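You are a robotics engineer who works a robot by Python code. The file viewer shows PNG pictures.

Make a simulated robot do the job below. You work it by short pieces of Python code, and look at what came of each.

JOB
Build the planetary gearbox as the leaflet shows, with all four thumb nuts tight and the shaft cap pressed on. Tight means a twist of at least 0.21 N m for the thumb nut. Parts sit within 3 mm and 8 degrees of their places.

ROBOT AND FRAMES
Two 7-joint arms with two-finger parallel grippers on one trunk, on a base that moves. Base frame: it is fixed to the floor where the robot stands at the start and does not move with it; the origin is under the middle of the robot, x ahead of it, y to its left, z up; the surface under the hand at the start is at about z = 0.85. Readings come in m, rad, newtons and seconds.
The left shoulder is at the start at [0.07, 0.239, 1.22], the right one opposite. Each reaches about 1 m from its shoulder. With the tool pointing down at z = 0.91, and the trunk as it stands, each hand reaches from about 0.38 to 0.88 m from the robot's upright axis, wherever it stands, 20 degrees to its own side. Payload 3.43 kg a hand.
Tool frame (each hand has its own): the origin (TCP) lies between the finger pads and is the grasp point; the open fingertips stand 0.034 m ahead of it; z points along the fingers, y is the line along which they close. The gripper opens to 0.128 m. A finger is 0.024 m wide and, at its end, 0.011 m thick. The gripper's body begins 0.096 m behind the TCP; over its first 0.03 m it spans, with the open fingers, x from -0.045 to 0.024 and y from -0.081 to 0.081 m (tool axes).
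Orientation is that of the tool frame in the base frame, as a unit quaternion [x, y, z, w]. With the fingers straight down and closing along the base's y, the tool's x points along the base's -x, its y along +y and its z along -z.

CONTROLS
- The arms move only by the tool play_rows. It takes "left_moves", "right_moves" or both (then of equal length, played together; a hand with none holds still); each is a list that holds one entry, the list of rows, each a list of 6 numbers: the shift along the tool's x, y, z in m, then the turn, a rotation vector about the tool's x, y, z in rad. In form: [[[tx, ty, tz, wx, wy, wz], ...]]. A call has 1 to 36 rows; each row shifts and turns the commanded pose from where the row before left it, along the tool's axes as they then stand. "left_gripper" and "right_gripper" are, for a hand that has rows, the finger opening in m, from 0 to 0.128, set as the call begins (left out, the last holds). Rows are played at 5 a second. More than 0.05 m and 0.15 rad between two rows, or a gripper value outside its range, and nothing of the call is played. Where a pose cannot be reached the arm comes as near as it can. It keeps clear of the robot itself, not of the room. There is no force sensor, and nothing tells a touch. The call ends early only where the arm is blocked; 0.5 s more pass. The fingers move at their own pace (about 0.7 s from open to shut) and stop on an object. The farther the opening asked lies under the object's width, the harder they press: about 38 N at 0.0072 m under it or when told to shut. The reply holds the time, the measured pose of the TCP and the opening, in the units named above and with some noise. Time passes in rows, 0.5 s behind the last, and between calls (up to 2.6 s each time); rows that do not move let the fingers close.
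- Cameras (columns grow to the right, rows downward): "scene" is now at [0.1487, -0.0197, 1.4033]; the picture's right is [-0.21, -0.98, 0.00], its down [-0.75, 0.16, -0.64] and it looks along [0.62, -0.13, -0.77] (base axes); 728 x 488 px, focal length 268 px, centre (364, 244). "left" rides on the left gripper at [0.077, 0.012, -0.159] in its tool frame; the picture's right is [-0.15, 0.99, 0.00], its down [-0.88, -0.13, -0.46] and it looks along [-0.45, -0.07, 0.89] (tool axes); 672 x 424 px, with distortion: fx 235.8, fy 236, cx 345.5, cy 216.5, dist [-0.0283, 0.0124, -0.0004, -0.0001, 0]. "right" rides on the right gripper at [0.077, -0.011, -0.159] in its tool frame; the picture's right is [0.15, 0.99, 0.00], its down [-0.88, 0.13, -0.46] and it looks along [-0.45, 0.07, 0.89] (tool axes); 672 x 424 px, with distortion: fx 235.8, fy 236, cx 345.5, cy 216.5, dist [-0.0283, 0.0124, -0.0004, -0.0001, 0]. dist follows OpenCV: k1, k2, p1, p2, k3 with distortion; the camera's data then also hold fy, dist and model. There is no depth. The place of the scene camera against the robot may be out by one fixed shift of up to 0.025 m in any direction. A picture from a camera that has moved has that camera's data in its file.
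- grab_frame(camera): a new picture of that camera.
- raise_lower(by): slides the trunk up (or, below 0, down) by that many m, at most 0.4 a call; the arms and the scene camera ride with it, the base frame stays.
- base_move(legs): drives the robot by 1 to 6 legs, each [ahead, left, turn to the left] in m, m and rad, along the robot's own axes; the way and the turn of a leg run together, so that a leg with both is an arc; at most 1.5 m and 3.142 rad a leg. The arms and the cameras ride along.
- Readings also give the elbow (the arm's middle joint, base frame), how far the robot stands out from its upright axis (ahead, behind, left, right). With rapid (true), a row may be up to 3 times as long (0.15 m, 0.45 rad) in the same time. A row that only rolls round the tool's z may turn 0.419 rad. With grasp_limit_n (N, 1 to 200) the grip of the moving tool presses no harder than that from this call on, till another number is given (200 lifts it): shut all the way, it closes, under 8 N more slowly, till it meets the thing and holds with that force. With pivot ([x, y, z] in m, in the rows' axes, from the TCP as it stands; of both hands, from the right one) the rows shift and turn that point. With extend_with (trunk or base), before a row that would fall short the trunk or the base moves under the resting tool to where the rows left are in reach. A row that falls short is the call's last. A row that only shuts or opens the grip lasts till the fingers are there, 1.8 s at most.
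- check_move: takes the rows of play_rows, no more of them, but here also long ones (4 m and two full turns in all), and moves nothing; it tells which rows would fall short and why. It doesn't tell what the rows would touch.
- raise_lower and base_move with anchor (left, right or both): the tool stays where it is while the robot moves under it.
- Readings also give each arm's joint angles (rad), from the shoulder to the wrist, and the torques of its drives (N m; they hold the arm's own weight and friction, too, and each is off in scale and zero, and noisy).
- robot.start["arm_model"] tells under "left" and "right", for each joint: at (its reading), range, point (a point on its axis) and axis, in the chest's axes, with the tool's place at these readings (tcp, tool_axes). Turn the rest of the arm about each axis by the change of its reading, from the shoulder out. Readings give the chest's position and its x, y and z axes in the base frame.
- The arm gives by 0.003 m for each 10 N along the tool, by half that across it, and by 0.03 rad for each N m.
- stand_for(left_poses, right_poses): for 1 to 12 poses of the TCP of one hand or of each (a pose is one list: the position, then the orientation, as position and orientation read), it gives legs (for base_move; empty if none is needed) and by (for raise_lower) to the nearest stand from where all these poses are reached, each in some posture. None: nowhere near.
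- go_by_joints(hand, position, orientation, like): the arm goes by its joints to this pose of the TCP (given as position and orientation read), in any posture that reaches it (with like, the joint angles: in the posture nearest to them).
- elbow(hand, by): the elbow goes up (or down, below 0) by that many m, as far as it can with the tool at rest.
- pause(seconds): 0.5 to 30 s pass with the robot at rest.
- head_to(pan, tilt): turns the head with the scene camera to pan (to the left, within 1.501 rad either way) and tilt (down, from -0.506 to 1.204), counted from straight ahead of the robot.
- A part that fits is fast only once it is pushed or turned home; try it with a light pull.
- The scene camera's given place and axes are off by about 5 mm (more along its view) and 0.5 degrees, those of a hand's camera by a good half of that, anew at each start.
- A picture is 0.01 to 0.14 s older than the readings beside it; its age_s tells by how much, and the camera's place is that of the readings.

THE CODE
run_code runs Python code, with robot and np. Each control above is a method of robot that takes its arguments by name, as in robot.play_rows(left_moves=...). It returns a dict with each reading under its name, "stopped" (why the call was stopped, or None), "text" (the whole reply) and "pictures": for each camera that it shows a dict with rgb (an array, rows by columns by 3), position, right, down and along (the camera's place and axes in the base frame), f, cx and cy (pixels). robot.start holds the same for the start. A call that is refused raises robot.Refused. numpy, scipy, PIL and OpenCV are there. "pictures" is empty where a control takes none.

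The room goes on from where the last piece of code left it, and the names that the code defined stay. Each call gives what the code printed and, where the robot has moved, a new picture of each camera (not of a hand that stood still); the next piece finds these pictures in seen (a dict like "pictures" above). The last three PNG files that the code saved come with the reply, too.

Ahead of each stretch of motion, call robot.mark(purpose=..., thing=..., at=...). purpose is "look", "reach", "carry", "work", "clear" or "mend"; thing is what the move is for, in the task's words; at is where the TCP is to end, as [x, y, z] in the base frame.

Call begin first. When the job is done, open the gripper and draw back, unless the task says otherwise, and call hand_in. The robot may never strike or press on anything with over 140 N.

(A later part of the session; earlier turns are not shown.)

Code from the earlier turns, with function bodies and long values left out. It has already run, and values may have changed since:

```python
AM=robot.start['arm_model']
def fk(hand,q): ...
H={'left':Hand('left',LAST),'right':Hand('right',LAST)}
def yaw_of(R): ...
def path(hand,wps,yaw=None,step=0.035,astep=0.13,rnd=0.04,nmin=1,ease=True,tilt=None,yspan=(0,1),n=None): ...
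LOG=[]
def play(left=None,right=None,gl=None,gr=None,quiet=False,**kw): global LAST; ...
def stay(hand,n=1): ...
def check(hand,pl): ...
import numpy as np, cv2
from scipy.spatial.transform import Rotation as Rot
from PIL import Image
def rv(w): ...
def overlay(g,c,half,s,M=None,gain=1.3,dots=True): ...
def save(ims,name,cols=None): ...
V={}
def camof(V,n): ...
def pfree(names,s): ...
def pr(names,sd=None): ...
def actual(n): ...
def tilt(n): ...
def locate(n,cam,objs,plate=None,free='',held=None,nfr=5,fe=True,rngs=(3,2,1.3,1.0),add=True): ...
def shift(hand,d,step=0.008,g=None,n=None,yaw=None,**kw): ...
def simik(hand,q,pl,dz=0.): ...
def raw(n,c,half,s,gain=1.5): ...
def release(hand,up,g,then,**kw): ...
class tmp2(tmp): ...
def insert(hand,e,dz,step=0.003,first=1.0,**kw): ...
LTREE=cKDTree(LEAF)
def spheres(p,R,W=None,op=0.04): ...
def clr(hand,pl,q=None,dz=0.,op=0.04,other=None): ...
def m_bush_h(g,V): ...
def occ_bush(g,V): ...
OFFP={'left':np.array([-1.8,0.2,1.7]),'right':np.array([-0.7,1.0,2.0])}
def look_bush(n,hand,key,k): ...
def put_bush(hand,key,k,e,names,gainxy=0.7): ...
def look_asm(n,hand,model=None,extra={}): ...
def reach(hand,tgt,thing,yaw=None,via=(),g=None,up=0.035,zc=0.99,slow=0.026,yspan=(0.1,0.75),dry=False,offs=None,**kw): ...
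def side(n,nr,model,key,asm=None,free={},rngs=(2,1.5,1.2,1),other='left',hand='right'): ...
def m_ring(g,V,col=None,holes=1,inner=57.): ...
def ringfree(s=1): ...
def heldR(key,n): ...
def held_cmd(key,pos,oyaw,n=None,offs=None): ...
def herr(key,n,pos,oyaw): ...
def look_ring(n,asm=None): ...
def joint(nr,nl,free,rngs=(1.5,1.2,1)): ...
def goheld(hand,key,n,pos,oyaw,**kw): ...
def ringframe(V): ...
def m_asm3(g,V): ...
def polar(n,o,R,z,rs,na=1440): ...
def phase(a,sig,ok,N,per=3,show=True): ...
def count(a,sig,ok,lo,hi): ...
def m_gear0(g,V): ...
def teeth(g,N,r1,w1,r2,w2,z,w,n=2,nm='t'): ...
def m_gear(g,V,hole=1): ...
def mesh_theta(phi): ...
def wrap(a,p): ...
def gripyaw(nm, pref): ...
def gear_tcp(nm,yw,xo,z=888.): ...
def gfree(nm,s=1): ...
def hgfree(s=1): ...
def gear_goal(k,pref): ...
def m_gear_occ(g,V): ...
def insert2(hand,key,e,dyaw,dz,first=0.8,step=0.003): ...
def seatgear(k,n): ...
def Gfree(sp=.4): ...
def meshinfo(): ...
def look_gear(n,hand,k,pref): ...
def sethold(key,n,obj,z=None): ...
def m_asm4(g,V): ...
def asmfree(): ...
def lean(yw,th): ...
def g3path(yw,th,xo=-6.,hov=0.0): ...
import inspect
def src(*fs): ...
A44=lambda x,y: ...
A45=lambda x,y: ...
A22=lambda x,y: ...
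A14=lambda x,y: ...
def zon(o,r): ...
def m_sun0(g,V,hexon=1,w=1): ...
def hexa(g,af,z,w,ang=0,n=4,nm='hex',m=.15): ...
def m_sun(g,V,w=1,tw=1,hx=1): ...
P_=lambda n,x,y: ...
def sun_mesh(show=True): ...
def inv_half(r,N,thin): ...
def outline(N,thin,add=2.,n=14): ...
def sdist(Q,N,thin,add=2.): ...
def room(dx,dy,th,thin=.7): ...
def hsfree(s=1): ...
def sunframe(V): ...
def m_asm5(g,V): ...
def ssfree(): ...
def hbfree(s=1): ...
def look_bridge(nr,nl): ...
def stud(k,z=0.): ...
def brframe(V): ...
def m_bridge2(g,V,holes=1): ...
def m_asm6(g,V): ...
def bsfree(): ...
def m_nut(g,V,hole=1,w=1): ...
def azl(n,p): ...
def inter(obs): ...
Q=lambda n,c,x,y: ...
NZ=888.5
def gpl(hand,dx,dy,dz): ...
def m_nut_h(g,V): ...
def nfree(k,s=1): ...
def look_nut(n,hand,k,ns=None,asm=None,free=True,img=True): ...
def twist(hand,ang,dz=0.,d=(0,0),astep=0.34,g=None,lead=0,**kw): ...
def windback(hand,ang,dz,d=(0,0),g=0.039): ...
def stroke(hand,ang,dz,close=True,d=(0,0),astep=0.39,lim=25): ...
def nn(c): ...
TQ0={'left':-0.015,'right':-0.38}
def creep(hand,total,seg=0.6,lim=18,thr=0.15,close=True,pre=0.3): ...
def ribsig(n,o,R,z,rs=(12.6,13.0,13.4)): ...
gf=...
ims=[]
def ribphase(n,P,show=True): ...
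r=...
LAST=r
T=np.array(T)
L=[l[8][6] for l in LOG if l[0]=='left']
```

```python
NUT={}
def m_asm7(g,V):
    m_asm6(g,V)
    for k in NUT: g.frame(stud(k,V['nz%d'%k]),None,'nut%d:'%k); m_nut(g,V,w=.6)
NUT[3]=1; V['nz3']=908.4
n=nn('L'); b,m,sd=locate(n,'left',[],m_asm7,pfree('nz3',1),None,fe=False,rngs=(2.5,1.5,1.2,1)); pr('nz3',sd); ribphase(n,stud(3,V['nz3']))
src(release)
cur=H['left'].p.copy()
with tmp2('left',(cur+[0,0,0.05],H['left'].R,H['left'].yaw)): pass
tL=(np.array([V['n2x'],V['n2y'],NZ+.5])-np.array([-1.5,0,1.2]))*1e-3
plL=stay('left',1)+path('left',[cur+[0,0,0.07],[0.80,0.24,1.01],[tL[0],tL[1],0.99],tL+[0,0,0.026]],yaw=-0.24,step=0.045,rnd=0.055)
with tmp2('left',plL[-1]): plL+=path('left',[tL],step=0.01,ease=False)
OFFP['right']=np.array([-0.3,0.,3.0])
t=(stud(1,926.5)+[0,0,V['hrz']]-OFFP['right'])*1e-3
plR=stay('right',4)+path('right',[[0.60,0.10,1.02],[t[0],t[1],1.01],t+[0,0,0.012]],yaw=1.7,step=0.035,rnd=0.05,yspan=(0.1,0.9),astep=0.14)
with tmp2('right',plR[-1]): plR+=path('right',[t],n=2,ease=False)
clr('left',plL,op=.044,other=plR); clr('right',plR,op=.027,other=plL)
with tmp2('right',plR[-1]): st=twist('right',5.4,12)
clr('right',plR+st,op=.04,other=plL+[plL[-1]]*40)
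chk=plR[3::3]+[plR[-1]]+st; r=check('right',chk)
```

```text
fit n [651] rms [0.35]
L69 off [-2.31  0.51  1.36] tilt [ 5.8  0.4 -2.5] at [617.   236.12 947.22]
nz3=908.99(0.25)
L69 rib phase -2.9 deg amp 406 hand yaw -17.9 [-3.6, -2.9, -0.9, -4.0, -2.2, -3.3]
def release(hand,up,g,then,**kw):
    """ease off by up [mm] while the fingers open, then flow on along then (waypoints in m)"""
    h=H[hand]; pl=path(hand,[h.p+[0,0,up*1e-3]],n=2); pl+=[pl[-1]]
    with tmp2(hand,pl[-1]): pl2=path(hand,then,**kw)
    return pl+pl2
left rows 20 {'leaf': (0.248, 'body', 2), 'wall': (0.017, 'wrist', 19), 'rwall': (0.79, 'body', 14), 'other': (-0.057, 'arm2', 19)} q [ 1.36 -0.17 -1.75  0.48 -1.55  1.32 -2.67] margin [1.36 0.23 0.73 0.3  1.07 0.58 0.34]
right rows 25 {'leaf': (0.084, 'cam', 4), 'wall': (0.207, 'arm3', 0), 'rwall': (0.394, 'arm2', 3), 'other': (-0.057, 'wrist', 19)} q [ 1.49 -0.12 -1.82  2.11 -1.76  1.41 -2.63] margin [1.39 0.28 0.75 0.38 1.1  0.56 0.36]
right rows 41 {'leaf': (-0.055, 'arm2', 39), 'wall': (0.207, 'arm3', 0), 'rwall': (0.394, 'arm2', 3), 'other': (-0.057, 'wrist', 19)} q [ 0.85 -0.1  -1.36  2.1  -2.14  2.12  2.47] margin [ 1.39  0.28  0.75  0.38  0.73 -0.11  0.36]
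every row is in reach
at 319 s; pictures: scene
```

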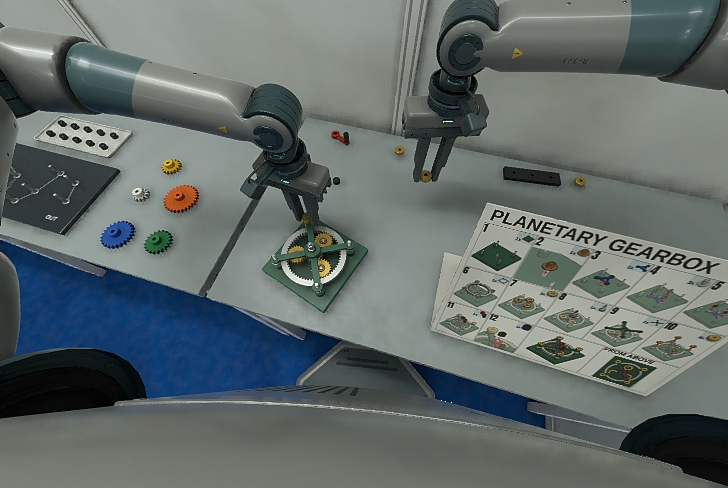

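```python
def simelbow(hand,q,by):
    q=np.array(q,float); t0,R0,pts,ax=fk(hand,q); z0=pts[3][2]
    for it in range(40):
        t,Rt,pts,ax=fk(hand,q); J=np.r_[np.cross(ax,t-pts).T,ax.T]; nv=np.linalg.svd(J)[2][-1]; Je=np.cross(ax,pts[3]-pts)[:,2]*(np.arange(7)<3)
        e=np.r_[t0-t,Rot.from_matrix(R0@Rt.T).as_rotvec()]; q=q+np.linalg.pinv(J)@e+nv*np.clip((z0+by-pts[3][2])/(Je@nv),-.05,.05)
    return q
def simstroke(hand,q,pl,ang=5.4):
    o=simik(hand,q,pl)
    with tmp2(hand,pl[-1]): st=twist(hand,ang,15)
    o2=simik(hand,o[-1][0],st); rg=np.array(AM[hand]['range']); Q=np.array([x[0] for x in o+o2]); lf=1
    for (p,R,_),(qq,W) in zip(pl+st,o+o2):
        C,rr,nm=spheres(p,R,W,.04); lf=min(lf,(LTREE.query(C)[0]-rr).min())
    print('  start',np.round(o[-1][0],2),'end',np.round(o2[-1][0],2),'elb z %.2f %.2f'%(o[-1][1][3][2],o2[-1][1][3][2]),'leaf %.3f'%lf,'margin',np.round(np.minimum(Q-rg[:,0],rg[:,1]-Q).min(0),2))
for by in (0.0,0.06,0.12,0.18):
    q=simelbow('right',LAST['right_joint angles'],by); print('by',by,np.round(q,2))
    for k,yw in ((1,1.7),(2,1.4),(0,1.7)):
        t=stud(k,962.)*1e-3; pl=path('right',[[0.60,0.10,1.02],[t[0],t[1],1.01],t],yaw=yw,step=0.035,rnd=0.05,yspan=(0.1,0.9),astep=0.14); simstroke('right',q,pl)
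print('left')
for k,yw in ((2,4.5),(1,4.5)):
    t=stud(k,962.)*1e-3; pl=path('left',[[0.62,0.23,1.02],[t[0],t[1],1.01],t],yaw=yw,step=0.035,rnd=0.05,yspan=(0.1,0.9),astep=0.14); simstroke('left',LAST['left_joint angles'],pl)
```

```text
by 0.0 [ 1.59  0.49 -1.7   1.92 -1.6   1.45 -1.86]
  start [ 1.49 -0.12 -1.82  2.11 -1.76  1.41 -2.63] end [ 0.84 -0.1  -1.37  2.1  -2.15  2.12  2.46] elb z 1.26 1.02 leaf -0.057 margin [ 1.39  0.28  0.75  0.38  0.71 -0.11  0.37]
  start [ 1.5   0.11 -1.79  2.03 -1.74  1.4  -2.65] end [ 1.    0.11 -1.33  2.02 -2.04  1.95  2.56] elb z 1.26 1.07 leaf -0.039 margin [1.39 0.51 0.77 0.46 0.82 0.06 0.36]
  start [ 1.48 -0.28 -1.78  1.72 -1.68  1.4  -2.88] end [ 1.06 -0.25 -1.47  1.71 -2.04  1.84  2.38] elb z 1.26 1.11 leaf -0.020 margin [1.39 0.12 0.79 0.5  0.82 0.16 0.12]
by 0.06 [ 1.76  0.45 -1.92  1.93 -1.51  1.26 -1.86]
  start [ 1.64 -0.17 -1.93  2.11 -1.71  1.23 -2.6 ] end [ 1.16 -0.07 -1.61  2.1  -1.93  1.76  2.65] elb z 1.32 1.13 leaf -0.014 margin [1.22 0.24 0.64 0.38 0.93 0.24 0.35]
  start [ 1.64  0.07 -1.94  2.03 -1.67  1.22 -2.62] end [ 1.31  0.13 -1.64  2.02 -1.85  1.59  2.7 ] elb z 1.32 1.19 leaf 0.042 margin [1.22 0.47 0.63 0.46 1.01 0.42 0.3 ]
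  start [ 1.6  -0.31 -1.88  1.72 -1.59  1.25 -2.87] end [ 1.5  -0.29 -1.84  1.71 -1.67  1.34  2.53] elb z 1.30 1.26 leaf 0.084 margin [1.22 0.09 0.64 0.5  1.19 0.67 0.13]
by 0.12 [ 1.92  0.38 -2.15  1.93 -1.39  1.06 -1.89]
  start [ 1.78 -0.23 -2.03  2.11 -1.65  1.03 -2.58] end [ 1.46 -0.12 -1.84  2.1  -1.8   1.41  2.76] elb z 1.37 1.25 leaf 0.084 margin [1.06 0.17 0.42 0.38 1.06 0.6  0.24]
  start [ 1.78  0.   -2.08  2.03 -1.6   1.03 -2.61] end [ 1.62  0.06 -1.96  2.02 -1.7   1.2   2.78] elb z 1.37 1.31 leaf 0.084 margin [1.06 0.4  0.42 0.46 1.16 0.81 0.22]
  start [ 1.72 -0.35 -1.97  1.72 -1.48  1.1  -2.87] end [ 2.06 -0.57 -2.27  1.71 -1.05  0.63  2.35] elb z 1.35 1.45 leaf 0.084 margin [ 0.9  -0.17  0.29  0.5   1.38  0.87  0.12]
by 0.18 [ 2.07  0.25 -2.38  1.93 -1.23  0.82 -1.96]
  start [ 1.95 -0.32 -2.14  2.11 -1.58  0.81 -2.57] end [ 1.82 -0.27 -2.1   2.1  -1.66  0.94  2.84] elb z 1.43 1.39 leaf 0.084 margin [0.9  0.08 0.18 0.38 1.2  1.07 0.16]
  start [ 1.92 -0.09 -2.22  2.03 -1.51  0.81 -2.61] end [ 2.16 -0.37 -2.51  2.02 -1.22  0.36  2.66] elb z 1.43 1.49 leaf 0.084 margin [0.81 0.03 0.05 0.46 1.35 1.16 0.35]
  start [ 1.85 -0.41 -2.07  1.72 -1.36  0.95 -2.9 ] end [ 2.42 -0.86 -2.49  1.71  0.14  0.38  1.4 ] elb z 1.39 1.48 leaf 0.084 margin [ 0.54 -0.46  0.08  0.5   1.5   1.03  0.08]
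left
  start [ 1.3   0.46 -1.6   2.27 -1.85  1.61  3.21] end [ 1.7   0.34 -2.1   2.25 -1.8   1.12 -2.06] elb z 1.19 1.34 leaf 0.098 margin [ 1.27  0.75  0.47  0.22  1.01  0.38 -0.22]
  start [ 1.22  0.54 -1.64  2.6  -1.94  1.7   3.45] end [ 1.87  0.21 -2.43  2.58 -2.14  0.92 -1.55] elb z 1.17 1.40 leaf 0.163 margin [ 1.1   0.61  0.14 -0.11  0.73  0.3  -0.48]
at 319 s; pictures: none, as the robot has not moved
```

```python
cur=H['left'].p.copy(); PARK=np.array([0.60,0.55,1.05])
plL=stay('left',1)+path('left',[cur+[0,0,0.08],PARK],yaw=0.0,step=0.045,rnd=0.05,tilt=rv([-0.22,0,0]))
print('tool z at park',plL[-1][1][:,2]); clr('left',plL,op=.044)
robot.mark(purpose='clear',thing='thumb nut',at=list(PARK))
r=play(left=plL,gl=0.044)
robot.mark(purpose='carry',thing='thumb nut',at=list(stud(1,965.)*1e-3))
r=robot.elbow(hand='right',by=0.12); LAST=r; print(r['stopped'],r['right_joint angles'],r['right_elbow'],r['right_position'],r['time_s'])
t=(stud(1,926.5)+[0,0,V['hrz']]-OFFP['right'])*1e-3
plR=path('right',[[0.60,0.10,1.02],[t[0],t[1],1.01],t+[0,0,0.012]],yaw=1.78,step=0.035,rnd=0.05,yspan=(0.1,0.9),astep=0.14)
with tmp2('right',plR[-1]): plR+=path('right',[t],n=2,ease=False)
clr('right',plR,op=.027); simstroke('right',LAST['right_joint angles'],plR)
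```

```text
tool z at park [ 0.     -0.2182 -0.9759]
left rows 12 {'leaf': (0.248, 'body', 0), 'wall': (0.342, 'wrist', 0), 'rwall': (0.937, 'body', 0), 'other': (0.099, 'body', 2)} q [ 1.67  1.54 -1.73  2.05 -1.41  1.4  -2.6 ] margin [1.3  1.02 0.74 0.22 1.07 0.61 0.4 ]
l t322.5 cmd [0.6  0.55 1.05] yaw 0.000 err [ 0.9 -0.4  2.2] [-2. -0. -4.] op 0.0435 q [ 1.59  1.56 -1.64  2.06 -1.4   1.41 -2.61] elb [0.29 0.75 1.3 ] ch 1.301
None [1.911, 0.382, -2.14, 1.922, -1.395, 1.065, -1.888] [0.5854, -0.3074, 1.419] [0.69, -0.0226, 1.0204] 324.1
right rows 22 {'leaf': (0.084, 'cam', 0), 'wall': (0.212, 'body', 0), 'rwall': (0.434, 'arm2', 0), 'other': (0.147, 'wrist', 16)} q [ 1.78 -0.22 -2.02  2.12 -1.65  1.04 -2.66] margin [1.06 0.18 0.43 0.37 1.21 0.93 0.31]
  start [ 1.78 -0.22 -2.02  2.12 -1.65  1.04 -2.66] end [ 1.45 -0.11 -1.83  2.11 -1.8   1.42  2.68] elb z 1.37 1.24 leaf 0.082 margin [1.06 0.18 0.43 0.37 1.06 0.59 0.31]
at 324 s; pictures: scene, left
```

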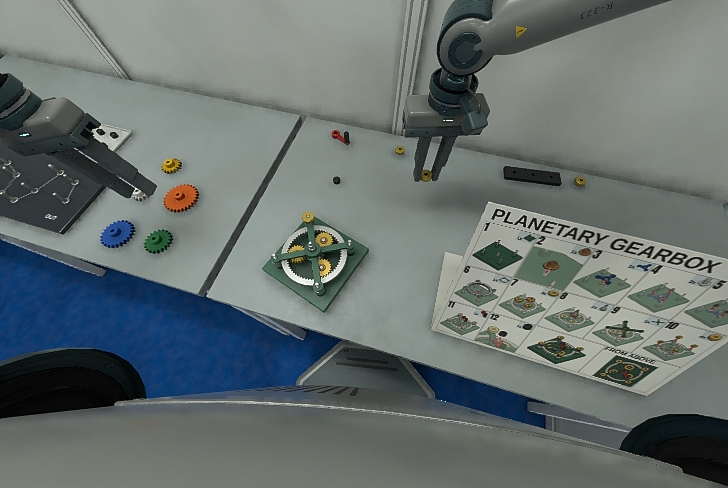

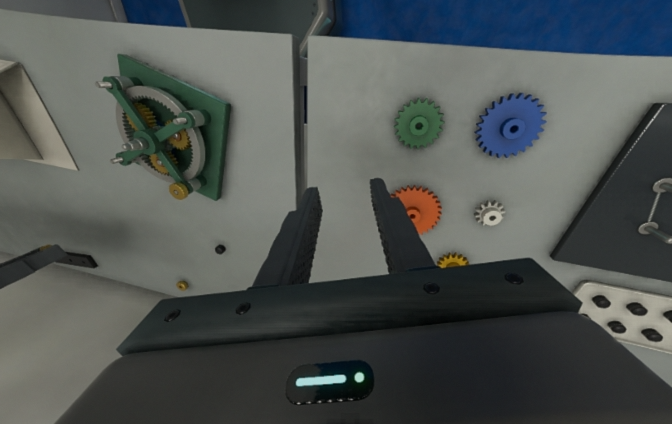

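```python
r=play(right=plR)
exec(inspect.getsource(side).replace("rngs=(2,1.5,1.2,1)","rngs=(3,2,1.3,1)"))
e,P=look_nut(nn('R'),'right',1,nn('L'),asm=m_asm7); print(e)
```

```text
r t328.9 cmd [0.4599 0.1958 0.962 ] yaw 1.780 err [-1.1 -0.1  3. ] [-0. -0. -1.] op 0.0267 q [ 1.79 -0.22 -2.01  2.13 -1.65  1.05 -2.65] elb [ 0.62 -0.05  1.38] ch 1.298
fit n [700] rms [0.4]
R89 off [ 0.09 -1.34  3.63] tilt [ 0.3 -1.3 -0.7] at [459.97 194.44 965.63]
fit n [753] rms [0.41]
fit n [702, 754] rms [0.4, 0.41]
hrx=0.06(0.09) hry=-0.11(0.07) hrz=38.50(0.17)
nut bottom z 927.22  nut-stud [ 0.57 -1.4 ]  tcp-stud [ 0.44 -1.36] off [ 0.11 -1.37  3.72] tilt [ 0.2 -1.  -0.6] tq -0.36
[-0.5675  1.3964]
at 329 s; pictures: scene, right, a.png
```

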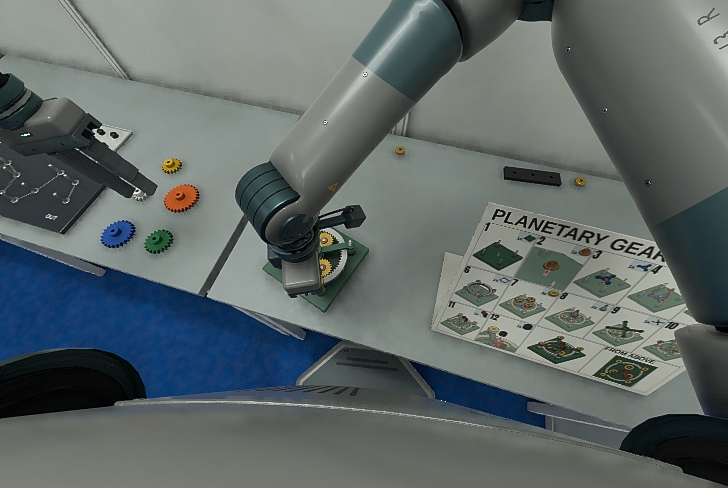

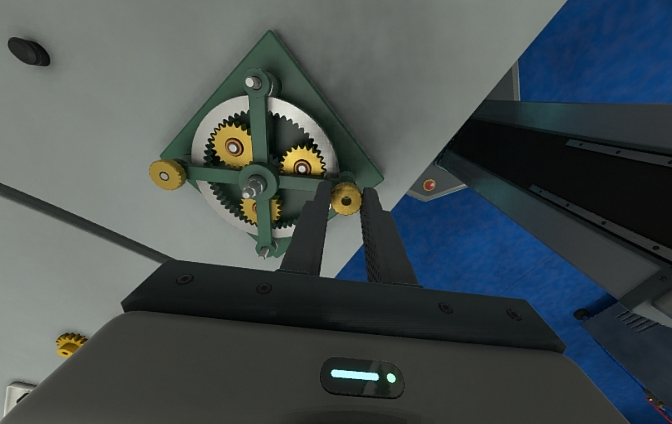

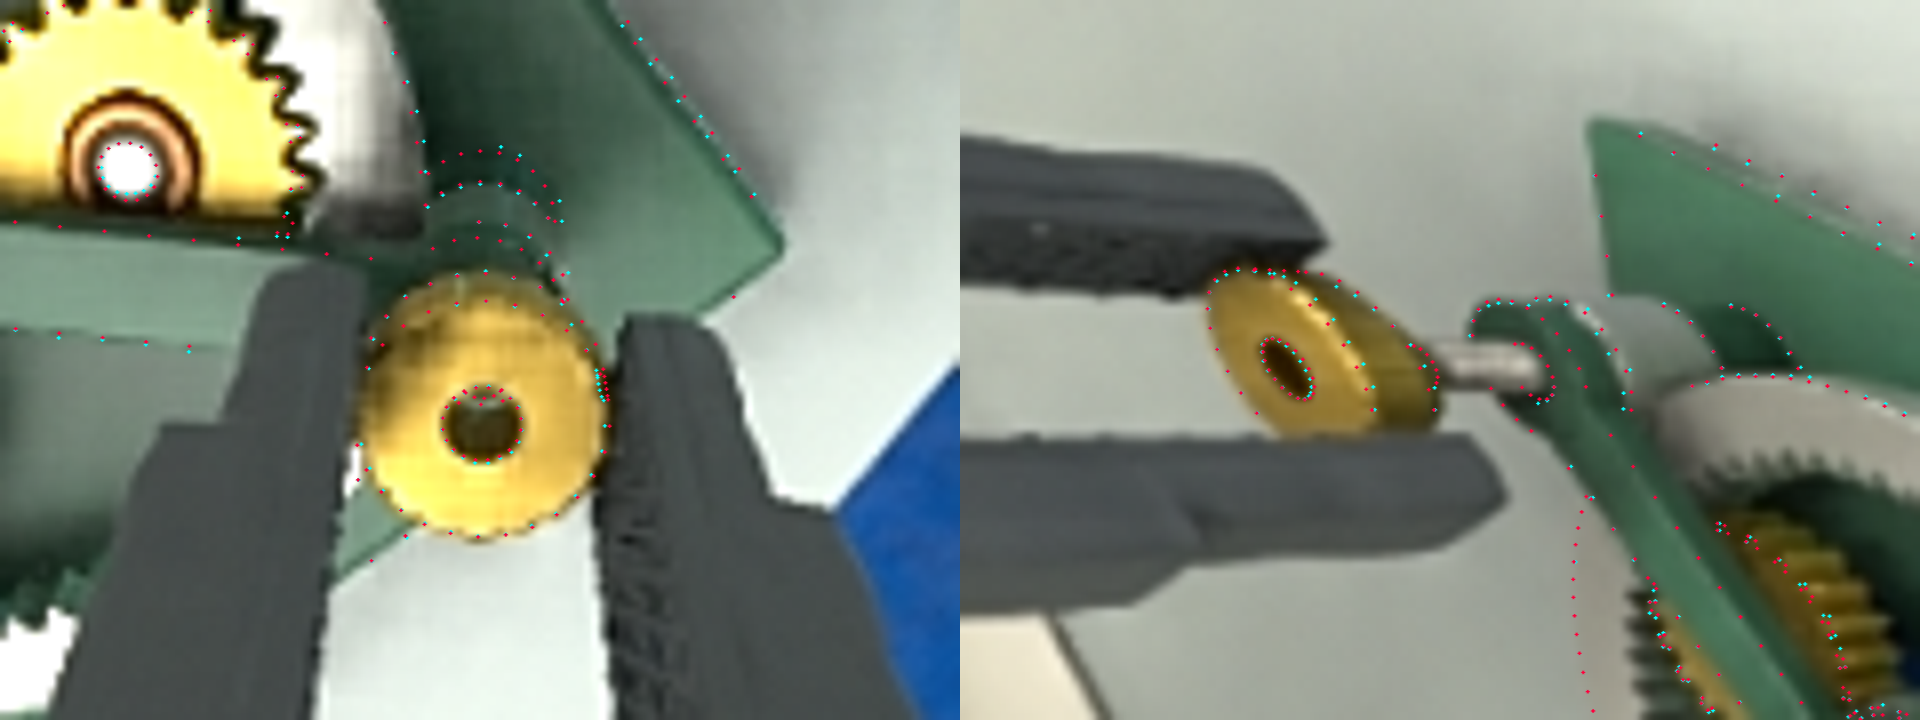

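```python
def set_on(hand,k,e,P,gain=0.85):
    n0=hand[0].upper(); o0='L' if n0=='R' else 'R'
    z0=P[2]; r=insert(hand,np.array(e)*gain,z0-920.0,step=0.003,first=1.2)
    e,P=look_nut(nn(n0),hand,k,nn(o0),asm=m_asm7,img=False)
    if P[2]>921.4: print('NOT ON'); return e,P
    r=shift(hand,[e[0]*.5,e[1]*.5,-(P[2]-913.6+1.5)],step=0.004)
    return look_nut(nn(n0),hand,k,nn(o0),asm=m_asm7)
e,P=set_on('right',1,e,P); print(LAST['right_joint torques'])
```

```text
r t330.7 cmd [0.4594 0.197  0.9548] yaw 1.780 err [-2.3  0.4  3.4] [-0. -0. -1.] op 0.0267 q [ 1.78 -0.23 -2.02  2.13 -1.67  1.04 -2.64] elb [ 0.62 -0.05  1.37] ch 1.298
fit n [692] rms [0.39]
R90 off [-0.28 -1.9   3.22] tilt [ 1.3 -2.6 -1.3] at [459.11 195.07 958.  ]
fit n [744] rms [0.41]
fit n [694, 745] rms [0.4, 0.41]
hrx=0.01(0.09) hry=-0.15(0.07) hrz=38.59(0.17)
nut bottom z 919.47  nut-stud [-0.21 -0.67]  tcp-stud [-0.38 -0.71] off [-0.27 -1.93  3.29] tilt [ 1.2 -2.4 -1.1] tq -0.36
r t331.6 cmd [0.4595 0.1973 0.9474] yaw 1.780 err [-0.7 -0.5  4.7] [-0. -0. -1.] op 0.0267 q [ 1.76 -0.23 -2.04  2.12 -1.68  1.04 -2.63] elb [ 0.62 -0.05  1.36] ch 1.298
fit n [689] rms [0.4]
R91 off [-0.05 -1.94  4.98] tilt [ 1.5 -2.7 -1.5] at [459.45 195.37 952.38]
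fit n [717] rms [0.43]
fit n [693, 717] rms [0.4, 0.42]
hrx=-0.03(0.09) hry=-0.13(0.07) hrz=38.33(0.17)
nut bottom z 914.24  nut-stud [ 0.06 -0.37]  tcp-stud [-0.07 -0.44] off [-0.06 -2.    5.17] tilt [ 1.2 -2.1 -1.3] tq -0.37
[18.8, 3.51, 9.33, 1.19, 0.61, 0.28, -0.37]
at 332 s; pictures: scene, right, a.png
```

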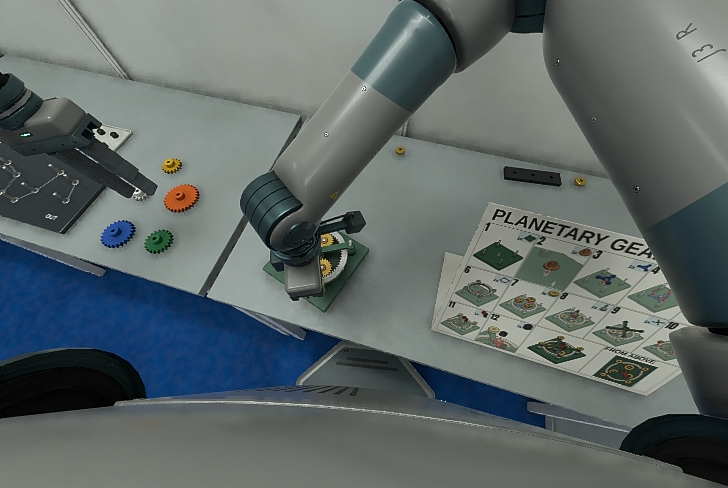

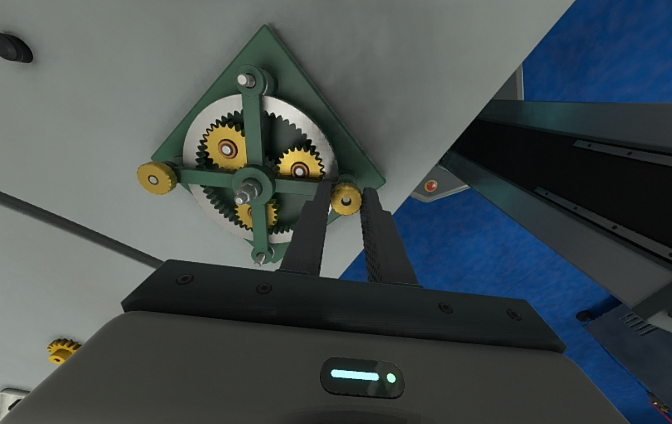

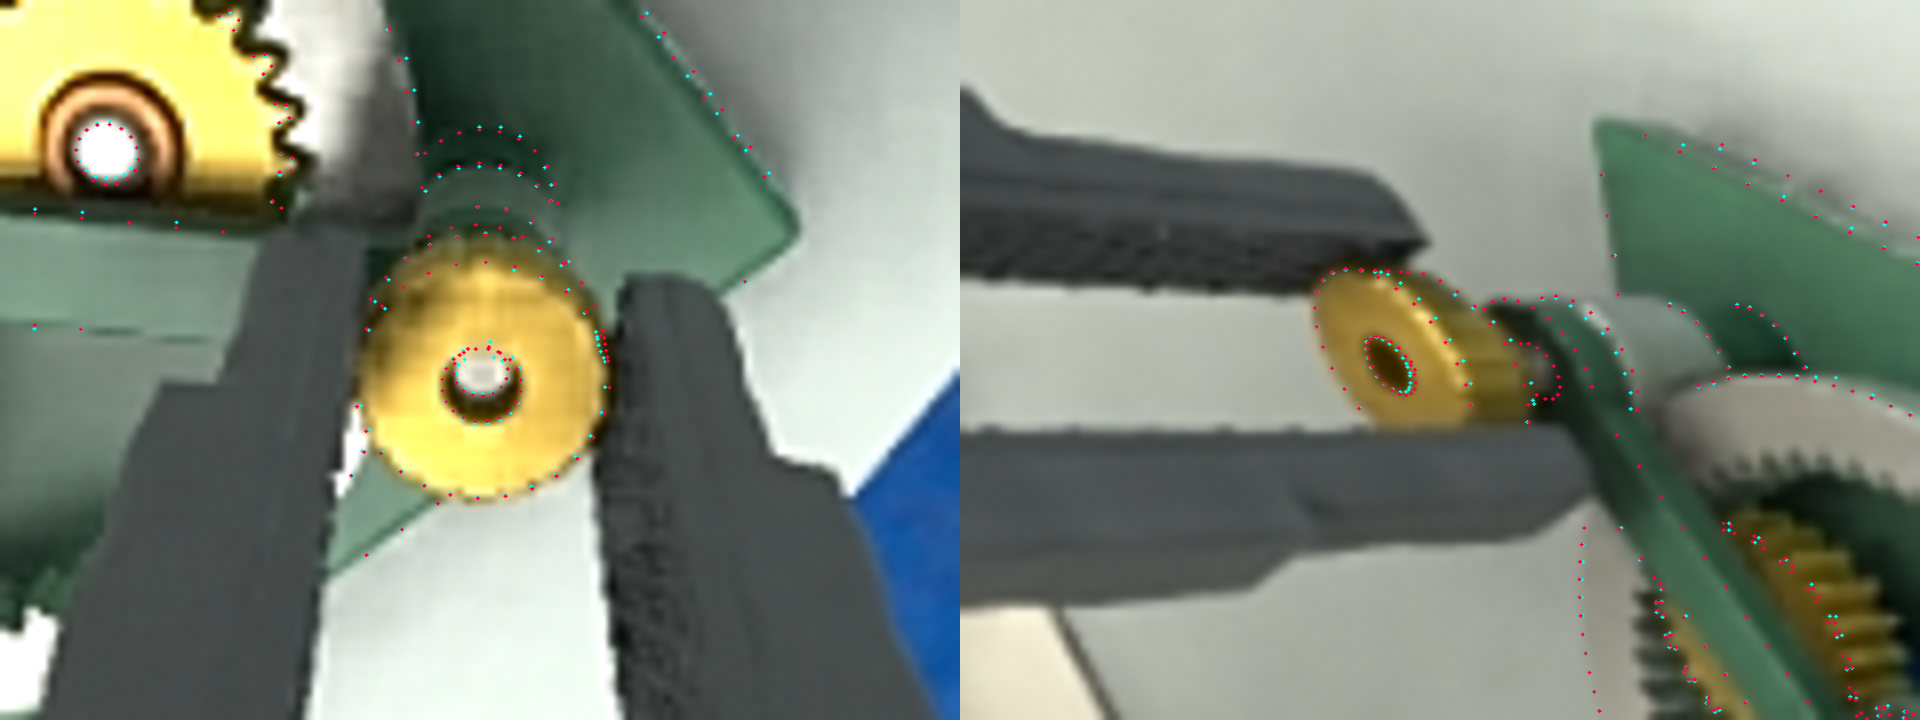

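```python
robot.mark(purpose='work',thing='thumb nut',at=list(H['right'].p+[0,0,-0.005]))
r=stroke('right',5.4,0.9,close=False)
n=nn('R'); e,P=look_nut(n,'right',1,nn('L'),asm=m_asm7); ribphase('R91',stud(1,914.)); ribphase(n,stud(1,P[2])); print(LAST['right_joint torques'])
```

```text
r t334.9 cmd [0.4595 0.1973 0.9465] yaw -3.620 err [-0.3 -0.7  4.3] [-0. -0.  6.] op 0.0264 q [ 1.43 -0.11 -1.8   2.12 -1.8   1.46  2.68] elb [ 0.63 -0.1   1.23] ch 1.298
fit n [658] rms [0.36]
R92 off [ 0.3  -1.61  4.82] tilt [-2.3  0.4 12.4] at [459.8  195.69 951.33]
fit n [673] rms [0.41]
fit n [657, 673] rms [0.36, 0.4]
hrx=-0.27(0.14) hry=0.01(0.07) hrz=38.83(0.30)
nut bottom z 912.49  nut-stud [-0.04 -0.06]  tcp-stud [ 0.21 -0.15] off [ 0.29 -1.61  4.82] tilt [-2.3  0.3 12.4] tq -0.28
R91 rib phase 8.2 deg amp 771 hand yaw 101.9 [8.0, 8.7, 8.0, 8.8, 7.5, 7.1]
R92 rib phase 0.0 deg amp 301 hand yaw 153.3 [-0.7, 2.5, 0.4, -0.7, -2.6]
[19.58, -0.43, 10.2, 1.61, 0.26, 0.11, -0.28]
at 335 s; pictures: scene, right, a.png
```

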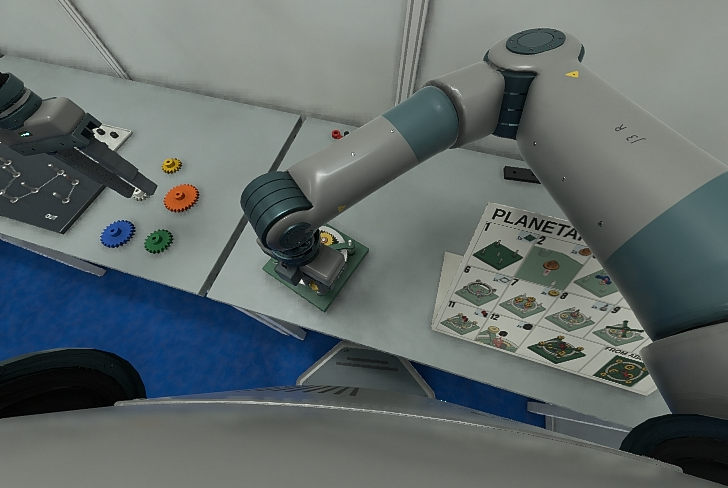

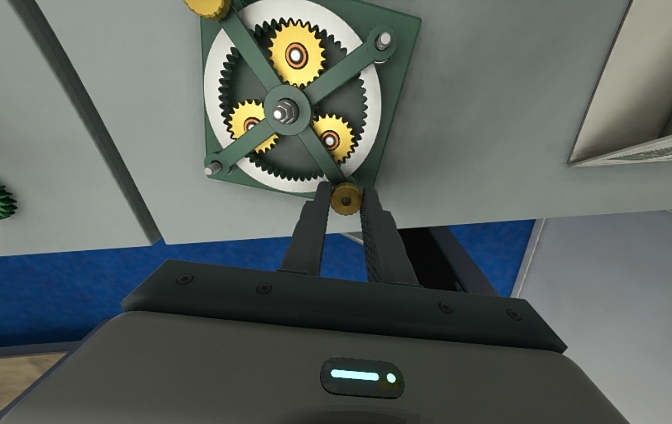

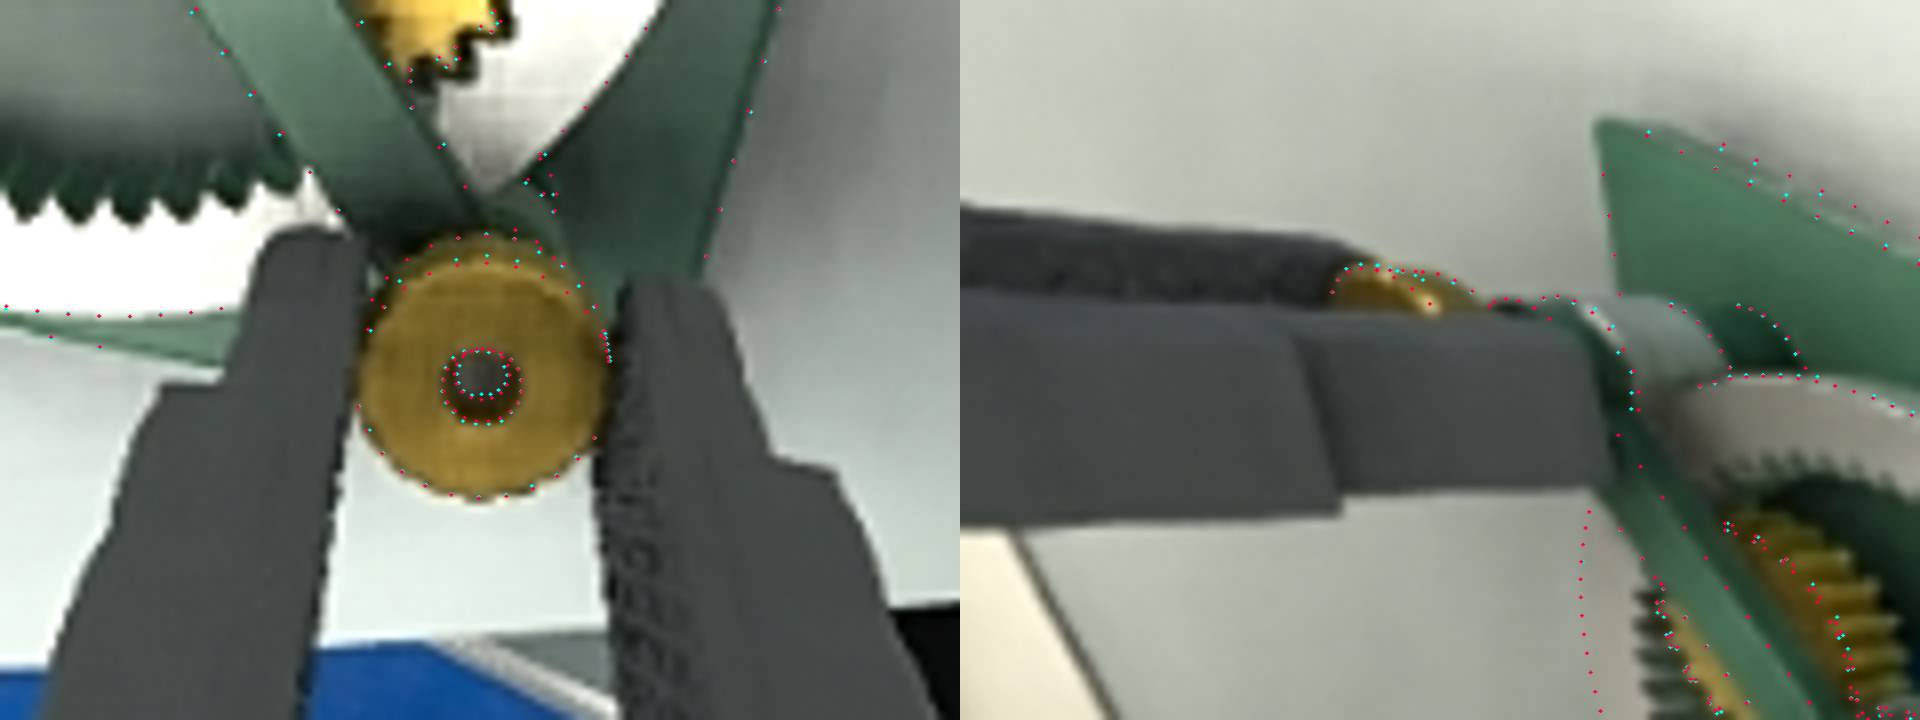

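```python
def strokes(hand,k,n,up0,ang=5.4,zmin=1.19):
    n0=hand[0].upper(); o0='L' if n0=='R' else 'R'
    for i in range(n):
        r=windback(hand,ang,up0 if i==0 else 0.6); print('  back: elbow',r[hand+'_elbow'],'j7 %.2f'%r[hand+'_joint angles'][6],r['stopped'])
        if r['stopped'] or r[hand+'_elbow'][2]<1.27: return
        r=stroke(hand,ang,1.7); v=nn(n0); e,P=look_nut(v,hand,k,nn(o0),asm=m_asm7,img=(i==n-1)); ribphase(v,stud(k,P[2]))
        if r['stopped'] or r[hand+'_elbow'][2]<zmin or abs(r[hand+'_joint torques'][6]-TQ0[hand])>0.25: return
strokes('right',1,3,1.7)
```

```text
back: elbow [0.6198, -0.0468, 1.3611] j7 -2.64 None
r t342.8 cmd [0.4595 0.1973 0.9465] yaw -3.620 err [ 0.6 -2.2  2.9] [-0. -2. -0.] op 0.0268 q [ 1.44 -0.11 -1.8   2.12 -1.8   1.46  2.69] elb [ 0.63 -0.1   1.23] ch 1.296
fit n [655] rms [0.36]
R93 off [ 0.97 -2.04  3.13] tilt [-1.3  0.4  2.1] at [460.46 195.27 949.63]
fit n [692] rms [0.41]
fit n [656, 691] rms [0.36, 0.41]
hrx=-1.02(0.13) hry=-0.04(0.07) hrz=38.39(0.26)
nut bottom z 911.28  nut-stud [-0.02 -0.07]  tcp-stud [ 0.87 -0.56] off [ 0.96 -2.04  3.16] tilt [-1.4  0.4  2.1] tq -0.41
R93 rib phase -8.8 deg amp 325 hand yaw 152.7 [-8.7, 8.7, -8.6, -8.7, -7.8]
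  back: elbow [0.6159, -0.0426, 1.362] j7 -2.63 None
r t350.5 cmd [0.4595 0.1973 0.9454] yaw -3.620 err [-1.8 -1.1  4. ] [-3.  3. -0.] op 0.0271 q [ 1.44 -0.12 -1.81  2.12 -1.8   1.45  2.69] elb [ 0.63 -0.09  1.23] ch 1.297
fit n [657] rms [0.36]
R94 off [ 0.18 -1.51  3.52] tilt [-4.8  1.7  3.8] at [459.68 195.79 948.92]
fit n [670] rms [0.41]
fit n [656, 667] rms [0.35, 0.41]
hrx=-0.00(0.13) hry=0.01(0.07) hrz=38.79(0.27)
nut bottom z 910.14  nut-stud [ 0.03 -0.18]  tcp-stud [ 0.05 -0.13] off [ 0.17 -1.51  3.53] tilt [-4.9  1.6  3.8] tq -0.36
R94 rib phase 1.1 deg amp 324 hand yaw 152.8 [0.5, 2.9, 1.3, -0.4, 1.9]
  back: elbow [0.6155, -0.0464, 1.3646] j7 -2.64 None
r t358.2 cmd [0.4595 0.1973 0.9443] yaw -3.620 err [-1.4 -1.4  4.6] [ 0.  2. -6.] op 0.0272 q [ 1.43 -0.11 -1.8   2.11 -1.8   1.46  2.69] elb [ 0.63 -0.09  1.23] ch 1.297
fit n [656] rms [0.36]
R95 off [ 0.59 -1.76  4.19] tilt [-1.9  1.9  1.6] at [460.09 195.54 948.5 ]
fit n [689] rms [0.41]
fit n [656, 690] rms [0.36, 0.41]
hrx=-0.43(0.13) hry=-0.02(0.07) hrz=39.12(0.27)
nut bottom z 909.37  nut-stud [ 0.06 -0.1 ]  tcp-stud [ 0.46 -0.29] off [ 0.58 -1.76  4.18] tilt [-1.9  1.8  1.6] tq -0.32
R95 rib phase -8.5 deg amp 424 hand yaw 152.7 [-7.5, -10.0, -9.1, -7.8, -6.2, 9.5]
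at 358 s; pictures: scene, a.png
```

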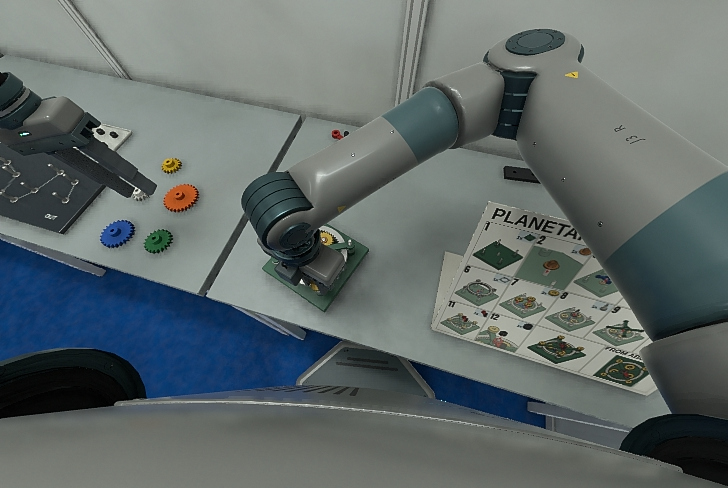

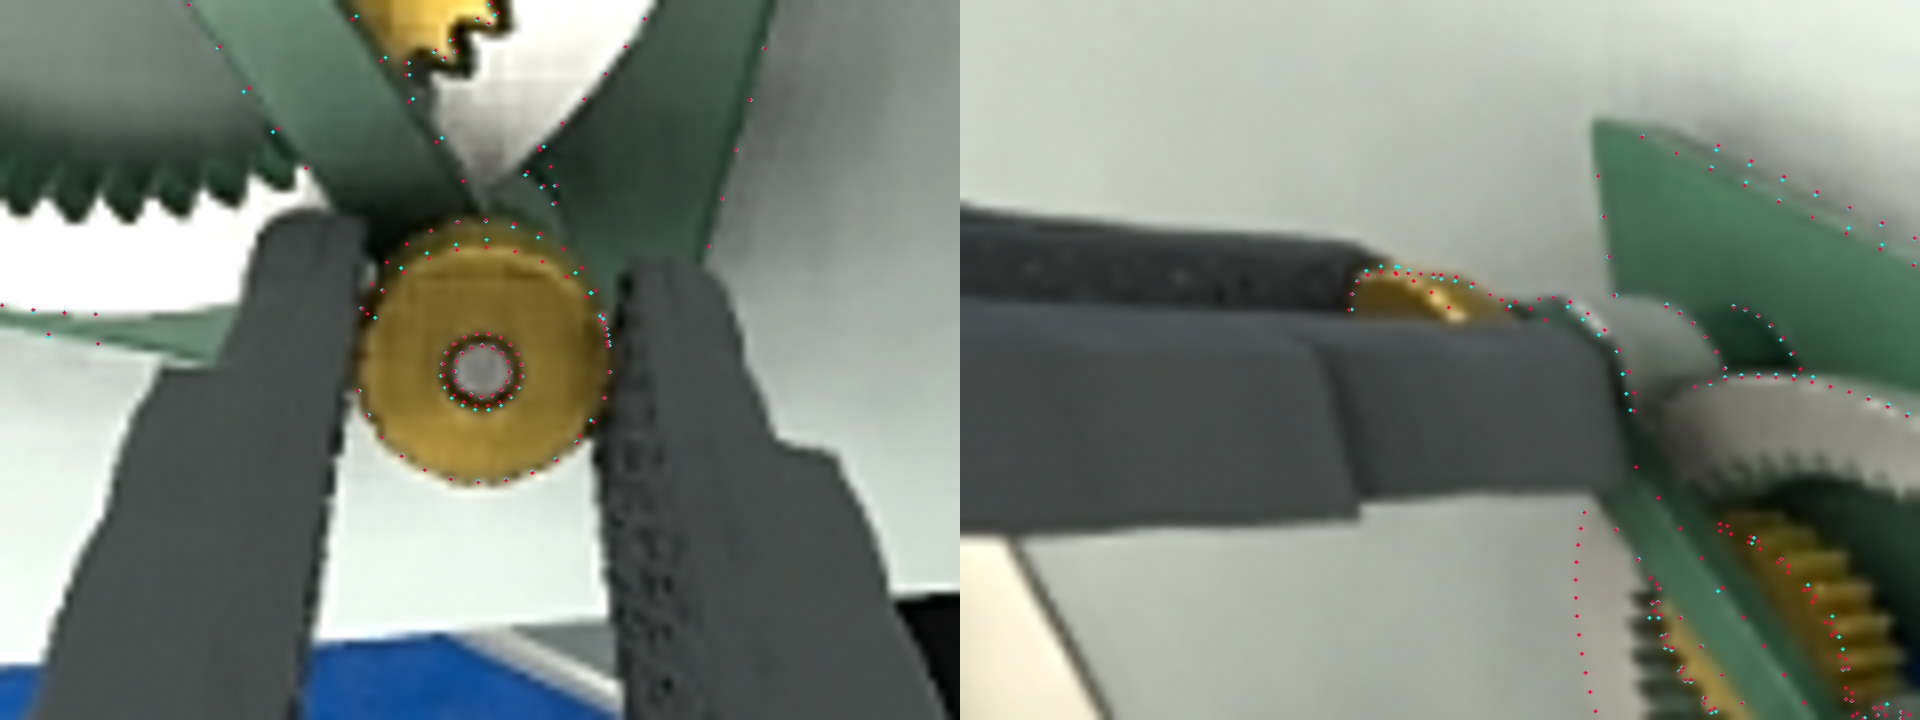

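```python
def finish(hand,k,back=5.4,first=3.2,up=0.8):
    n0=hand[0].upper(); r=windback(hand,back,up)
    r=stroke(hand,first,first*.2+.3,lim=200); done=first; ph0=None
    while True:
        tq=r[hand+'_joint torques'][6]-TQ0[hand]; v=nn(n0); NUT[k]=1; V['nz%d'%k]=V.get('nz%d'%k,908.6)
        b,m,sd=locate(v,hand,[],m_asm7,pfree('nz%d'%k,1),None,fe=False,rngs=(2.5,1.5,1.2,1)); ph=ribphase(v,stud(k,V['nz%d'%k]),show=False)
        d=None if ph0 is None else (ph0-ph+3)%20-3; print('== turned %.2f tq %.2f nut z %.2f rib %.1f advance'%(done,tq,V['nz%d'%k],ph),d,'op',r[hand+'_opening']); ph0=ph
        if (d is not None and abs(d)<2.5 and abs(tq)>0.13) or done+.52>back+.05 or r['stopped'] or abs(tilt(v)[2])>40: return v,b,m
        r=play(**{hand:twist(hand,0.52,0.05,astep=0.27)},rapid=True,quiet=True); done+=.52
v,b,m=finish('right',1)
save([overlay(b(V),camof(V,v).proj(stud(1,920.))[0],(130,100),5,m)],'a.png')
```

```text
r t364.7 cmd [0.4595 0.1973 0.9442] yaw -1.420 err [-1.5 -2.2  3.5] [-5. -3. -1.] op 0.0269 q [ 1.6  -0.17 -1.93  2.11 -1.74  1.26  0.53] elb [ 0.63 -0.07  1.3 ] ch 1.297
fit n [629] rms [0.33]
R96 off [-0.08 -1.47  4.02] tilt [-7.2 -3.9  6.1] at [459.42 195.83 948.18]
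== turned 3.20 tq 0.06 nut z 908.79 rib 7.7 advance None op 0.0269
fit n [713] rms [0.33]
R97 off [ 0.1  -0.91  3.85] tilt [-6.8 -3.3  7.6] at [459.6  196.4  947.96]
== turned 3.72 tq 0.24 nut z 908.69 rib 4.9 advance 2.8272825503341945 op 0.0265
fit n [651] rms [0.35]
R98 off [ 0.18 -1.48  3.8 ] tilt [-4.2  4.2 12. ] at [459.68 195.83 947.86]
== turned 4.24 tq 0.31 nut z 908.78 rib -9.8 advance 14.747456802633192 op 0.0265
fit n [597] rms [0.3]
R99 off [-0.18 -1.56  4.05] tilt [-3.8 -0.8 11.2] at [459.32 195.75 948.07]
== turned 4.76 tq 0.25 nut z 908.82 rib 9.3 advance 0.8948394404735254 op 0.0266
at 368 s; pictures: scene, right, a.png
```

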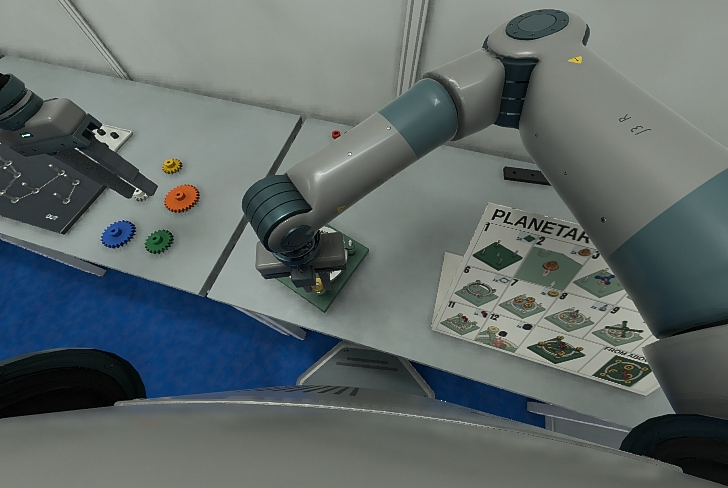

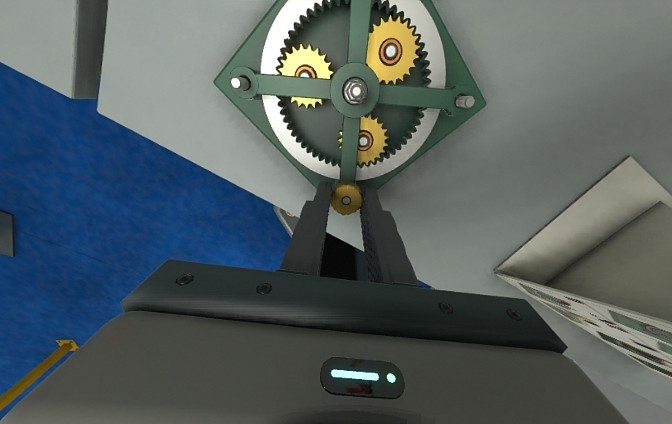

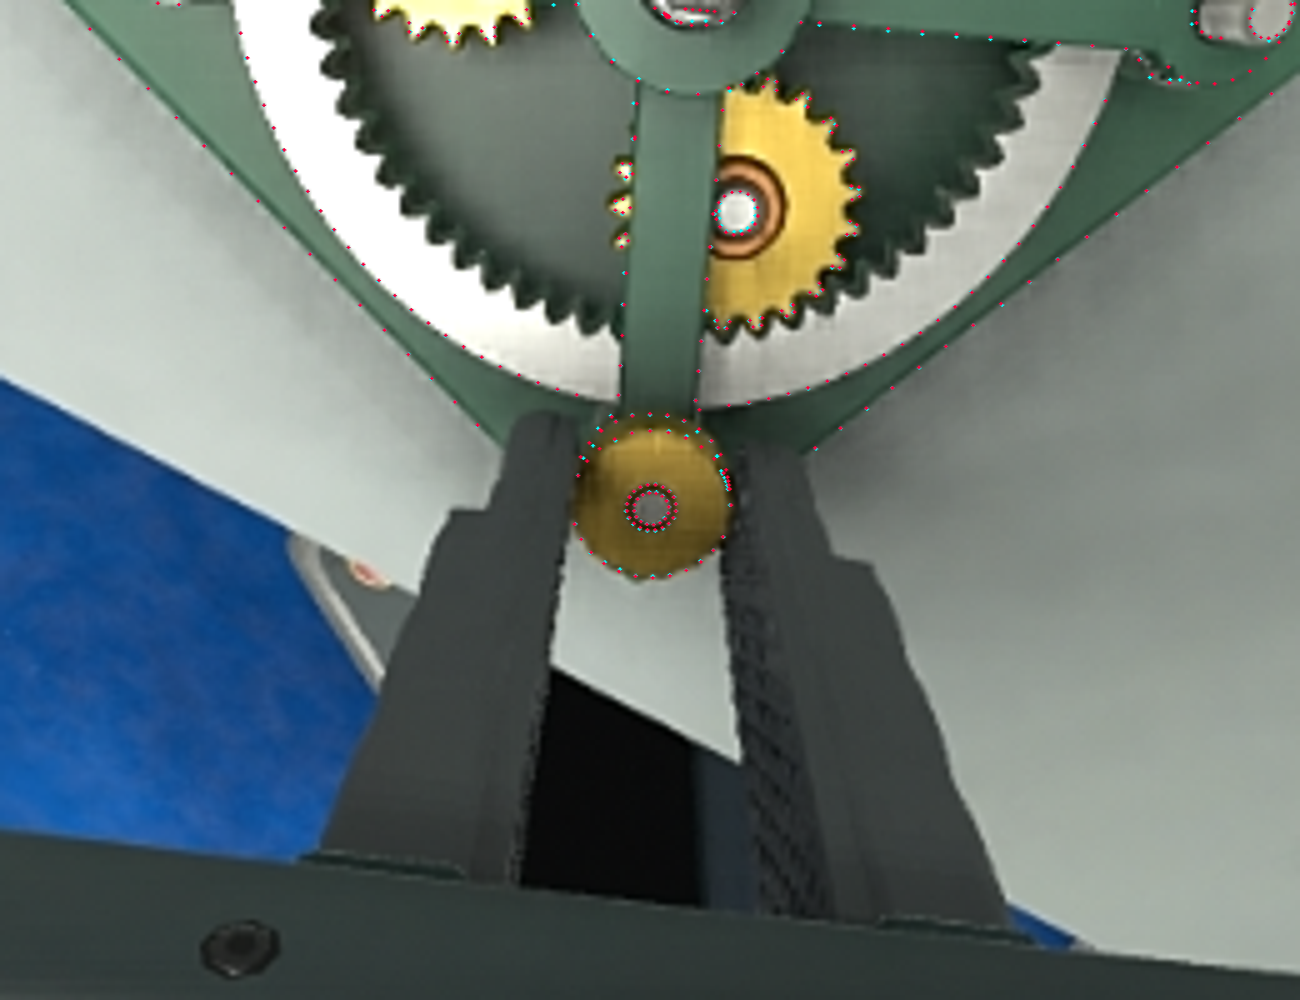

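```python
ims=[]
for n in ('R95','R96','R97','R98','R99'):
    ribphase(n,stud(1,908.7)); ims.append(raw(n,camof(V,n).proj(stud(1,921.))[0],(22,22),14,gain=1.9))
save(ims,'a.png',3)
rows=[]
for n,k in (('R95',1),('R96',1),('R97',1),('R98',1),('R99',1),('L66',3),('L67',3),('L68',3),('L69',3)):
    a,im,ok=polar(n,stud(k,908.7),np.eye(3),V['nutH']-.5,np.linspace(11,16,26),720); im=np.clip(im*1.6,0,255); im[:2,::40]=[255,0,0]; rows.append(cv2.resize(im.astype(np.uint8),(1800,104)))
Image.fromarray(np.vstack(rows)).save('b.png')
for l in LOG[-4:]: print(l[8],np.round(l[4],1),np.round(l[5]))
```

```text
R95 rib phase -8.3 deg amp 418 hand yaw 152.7 [-6.6, -8.9, -8.8, -8.3, -7.4, 9.7]
R96 rib phase 7.8 deg amp 492 hand yaw -81.0 [5.4, 8.5, 7.1, 8.9, 6.9, 8.1]
R97 rib phase 4.9 deg amp 401 hand yaw -110.7 [6.9, 6.2, 4.3, 4.4, 3.8]
R98 rib phase -9.8 deg amp 519 hand yaw -140.3 [-9.9, 9.4, 9.8, -8.8, -9.6, 9.6]
R99 rib phase 9.2 deg amp 359 hand yaw -170.1 [-9.7, 9.2, 9.5, 6.7, 9.3]
[18.72, 0.84, 11.7, 1.15, 0.16, -0.58, -0.32] [-1.5 -2.2  3.5] [-5. -3. -1.]
[19.53, 0.39, 11.33, 0.45, 0.47, -0.17, -0.14] [ 1.  -1.2  2.9] [-8. -3.  2.]
[19.31, 1.01, 12.01, 0.78, 0.24, -0.29, -0.07] [ 0.8 -1.6  2.7] [-1.  4.  8.]
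[20.37, 1.16, 12.07, 0.26, 0.15, 0.37, -0.13] [-0.5 -0.1  3.8] [-2. -0.  5.]
at 368 s; pictures: a.png, b.png
```

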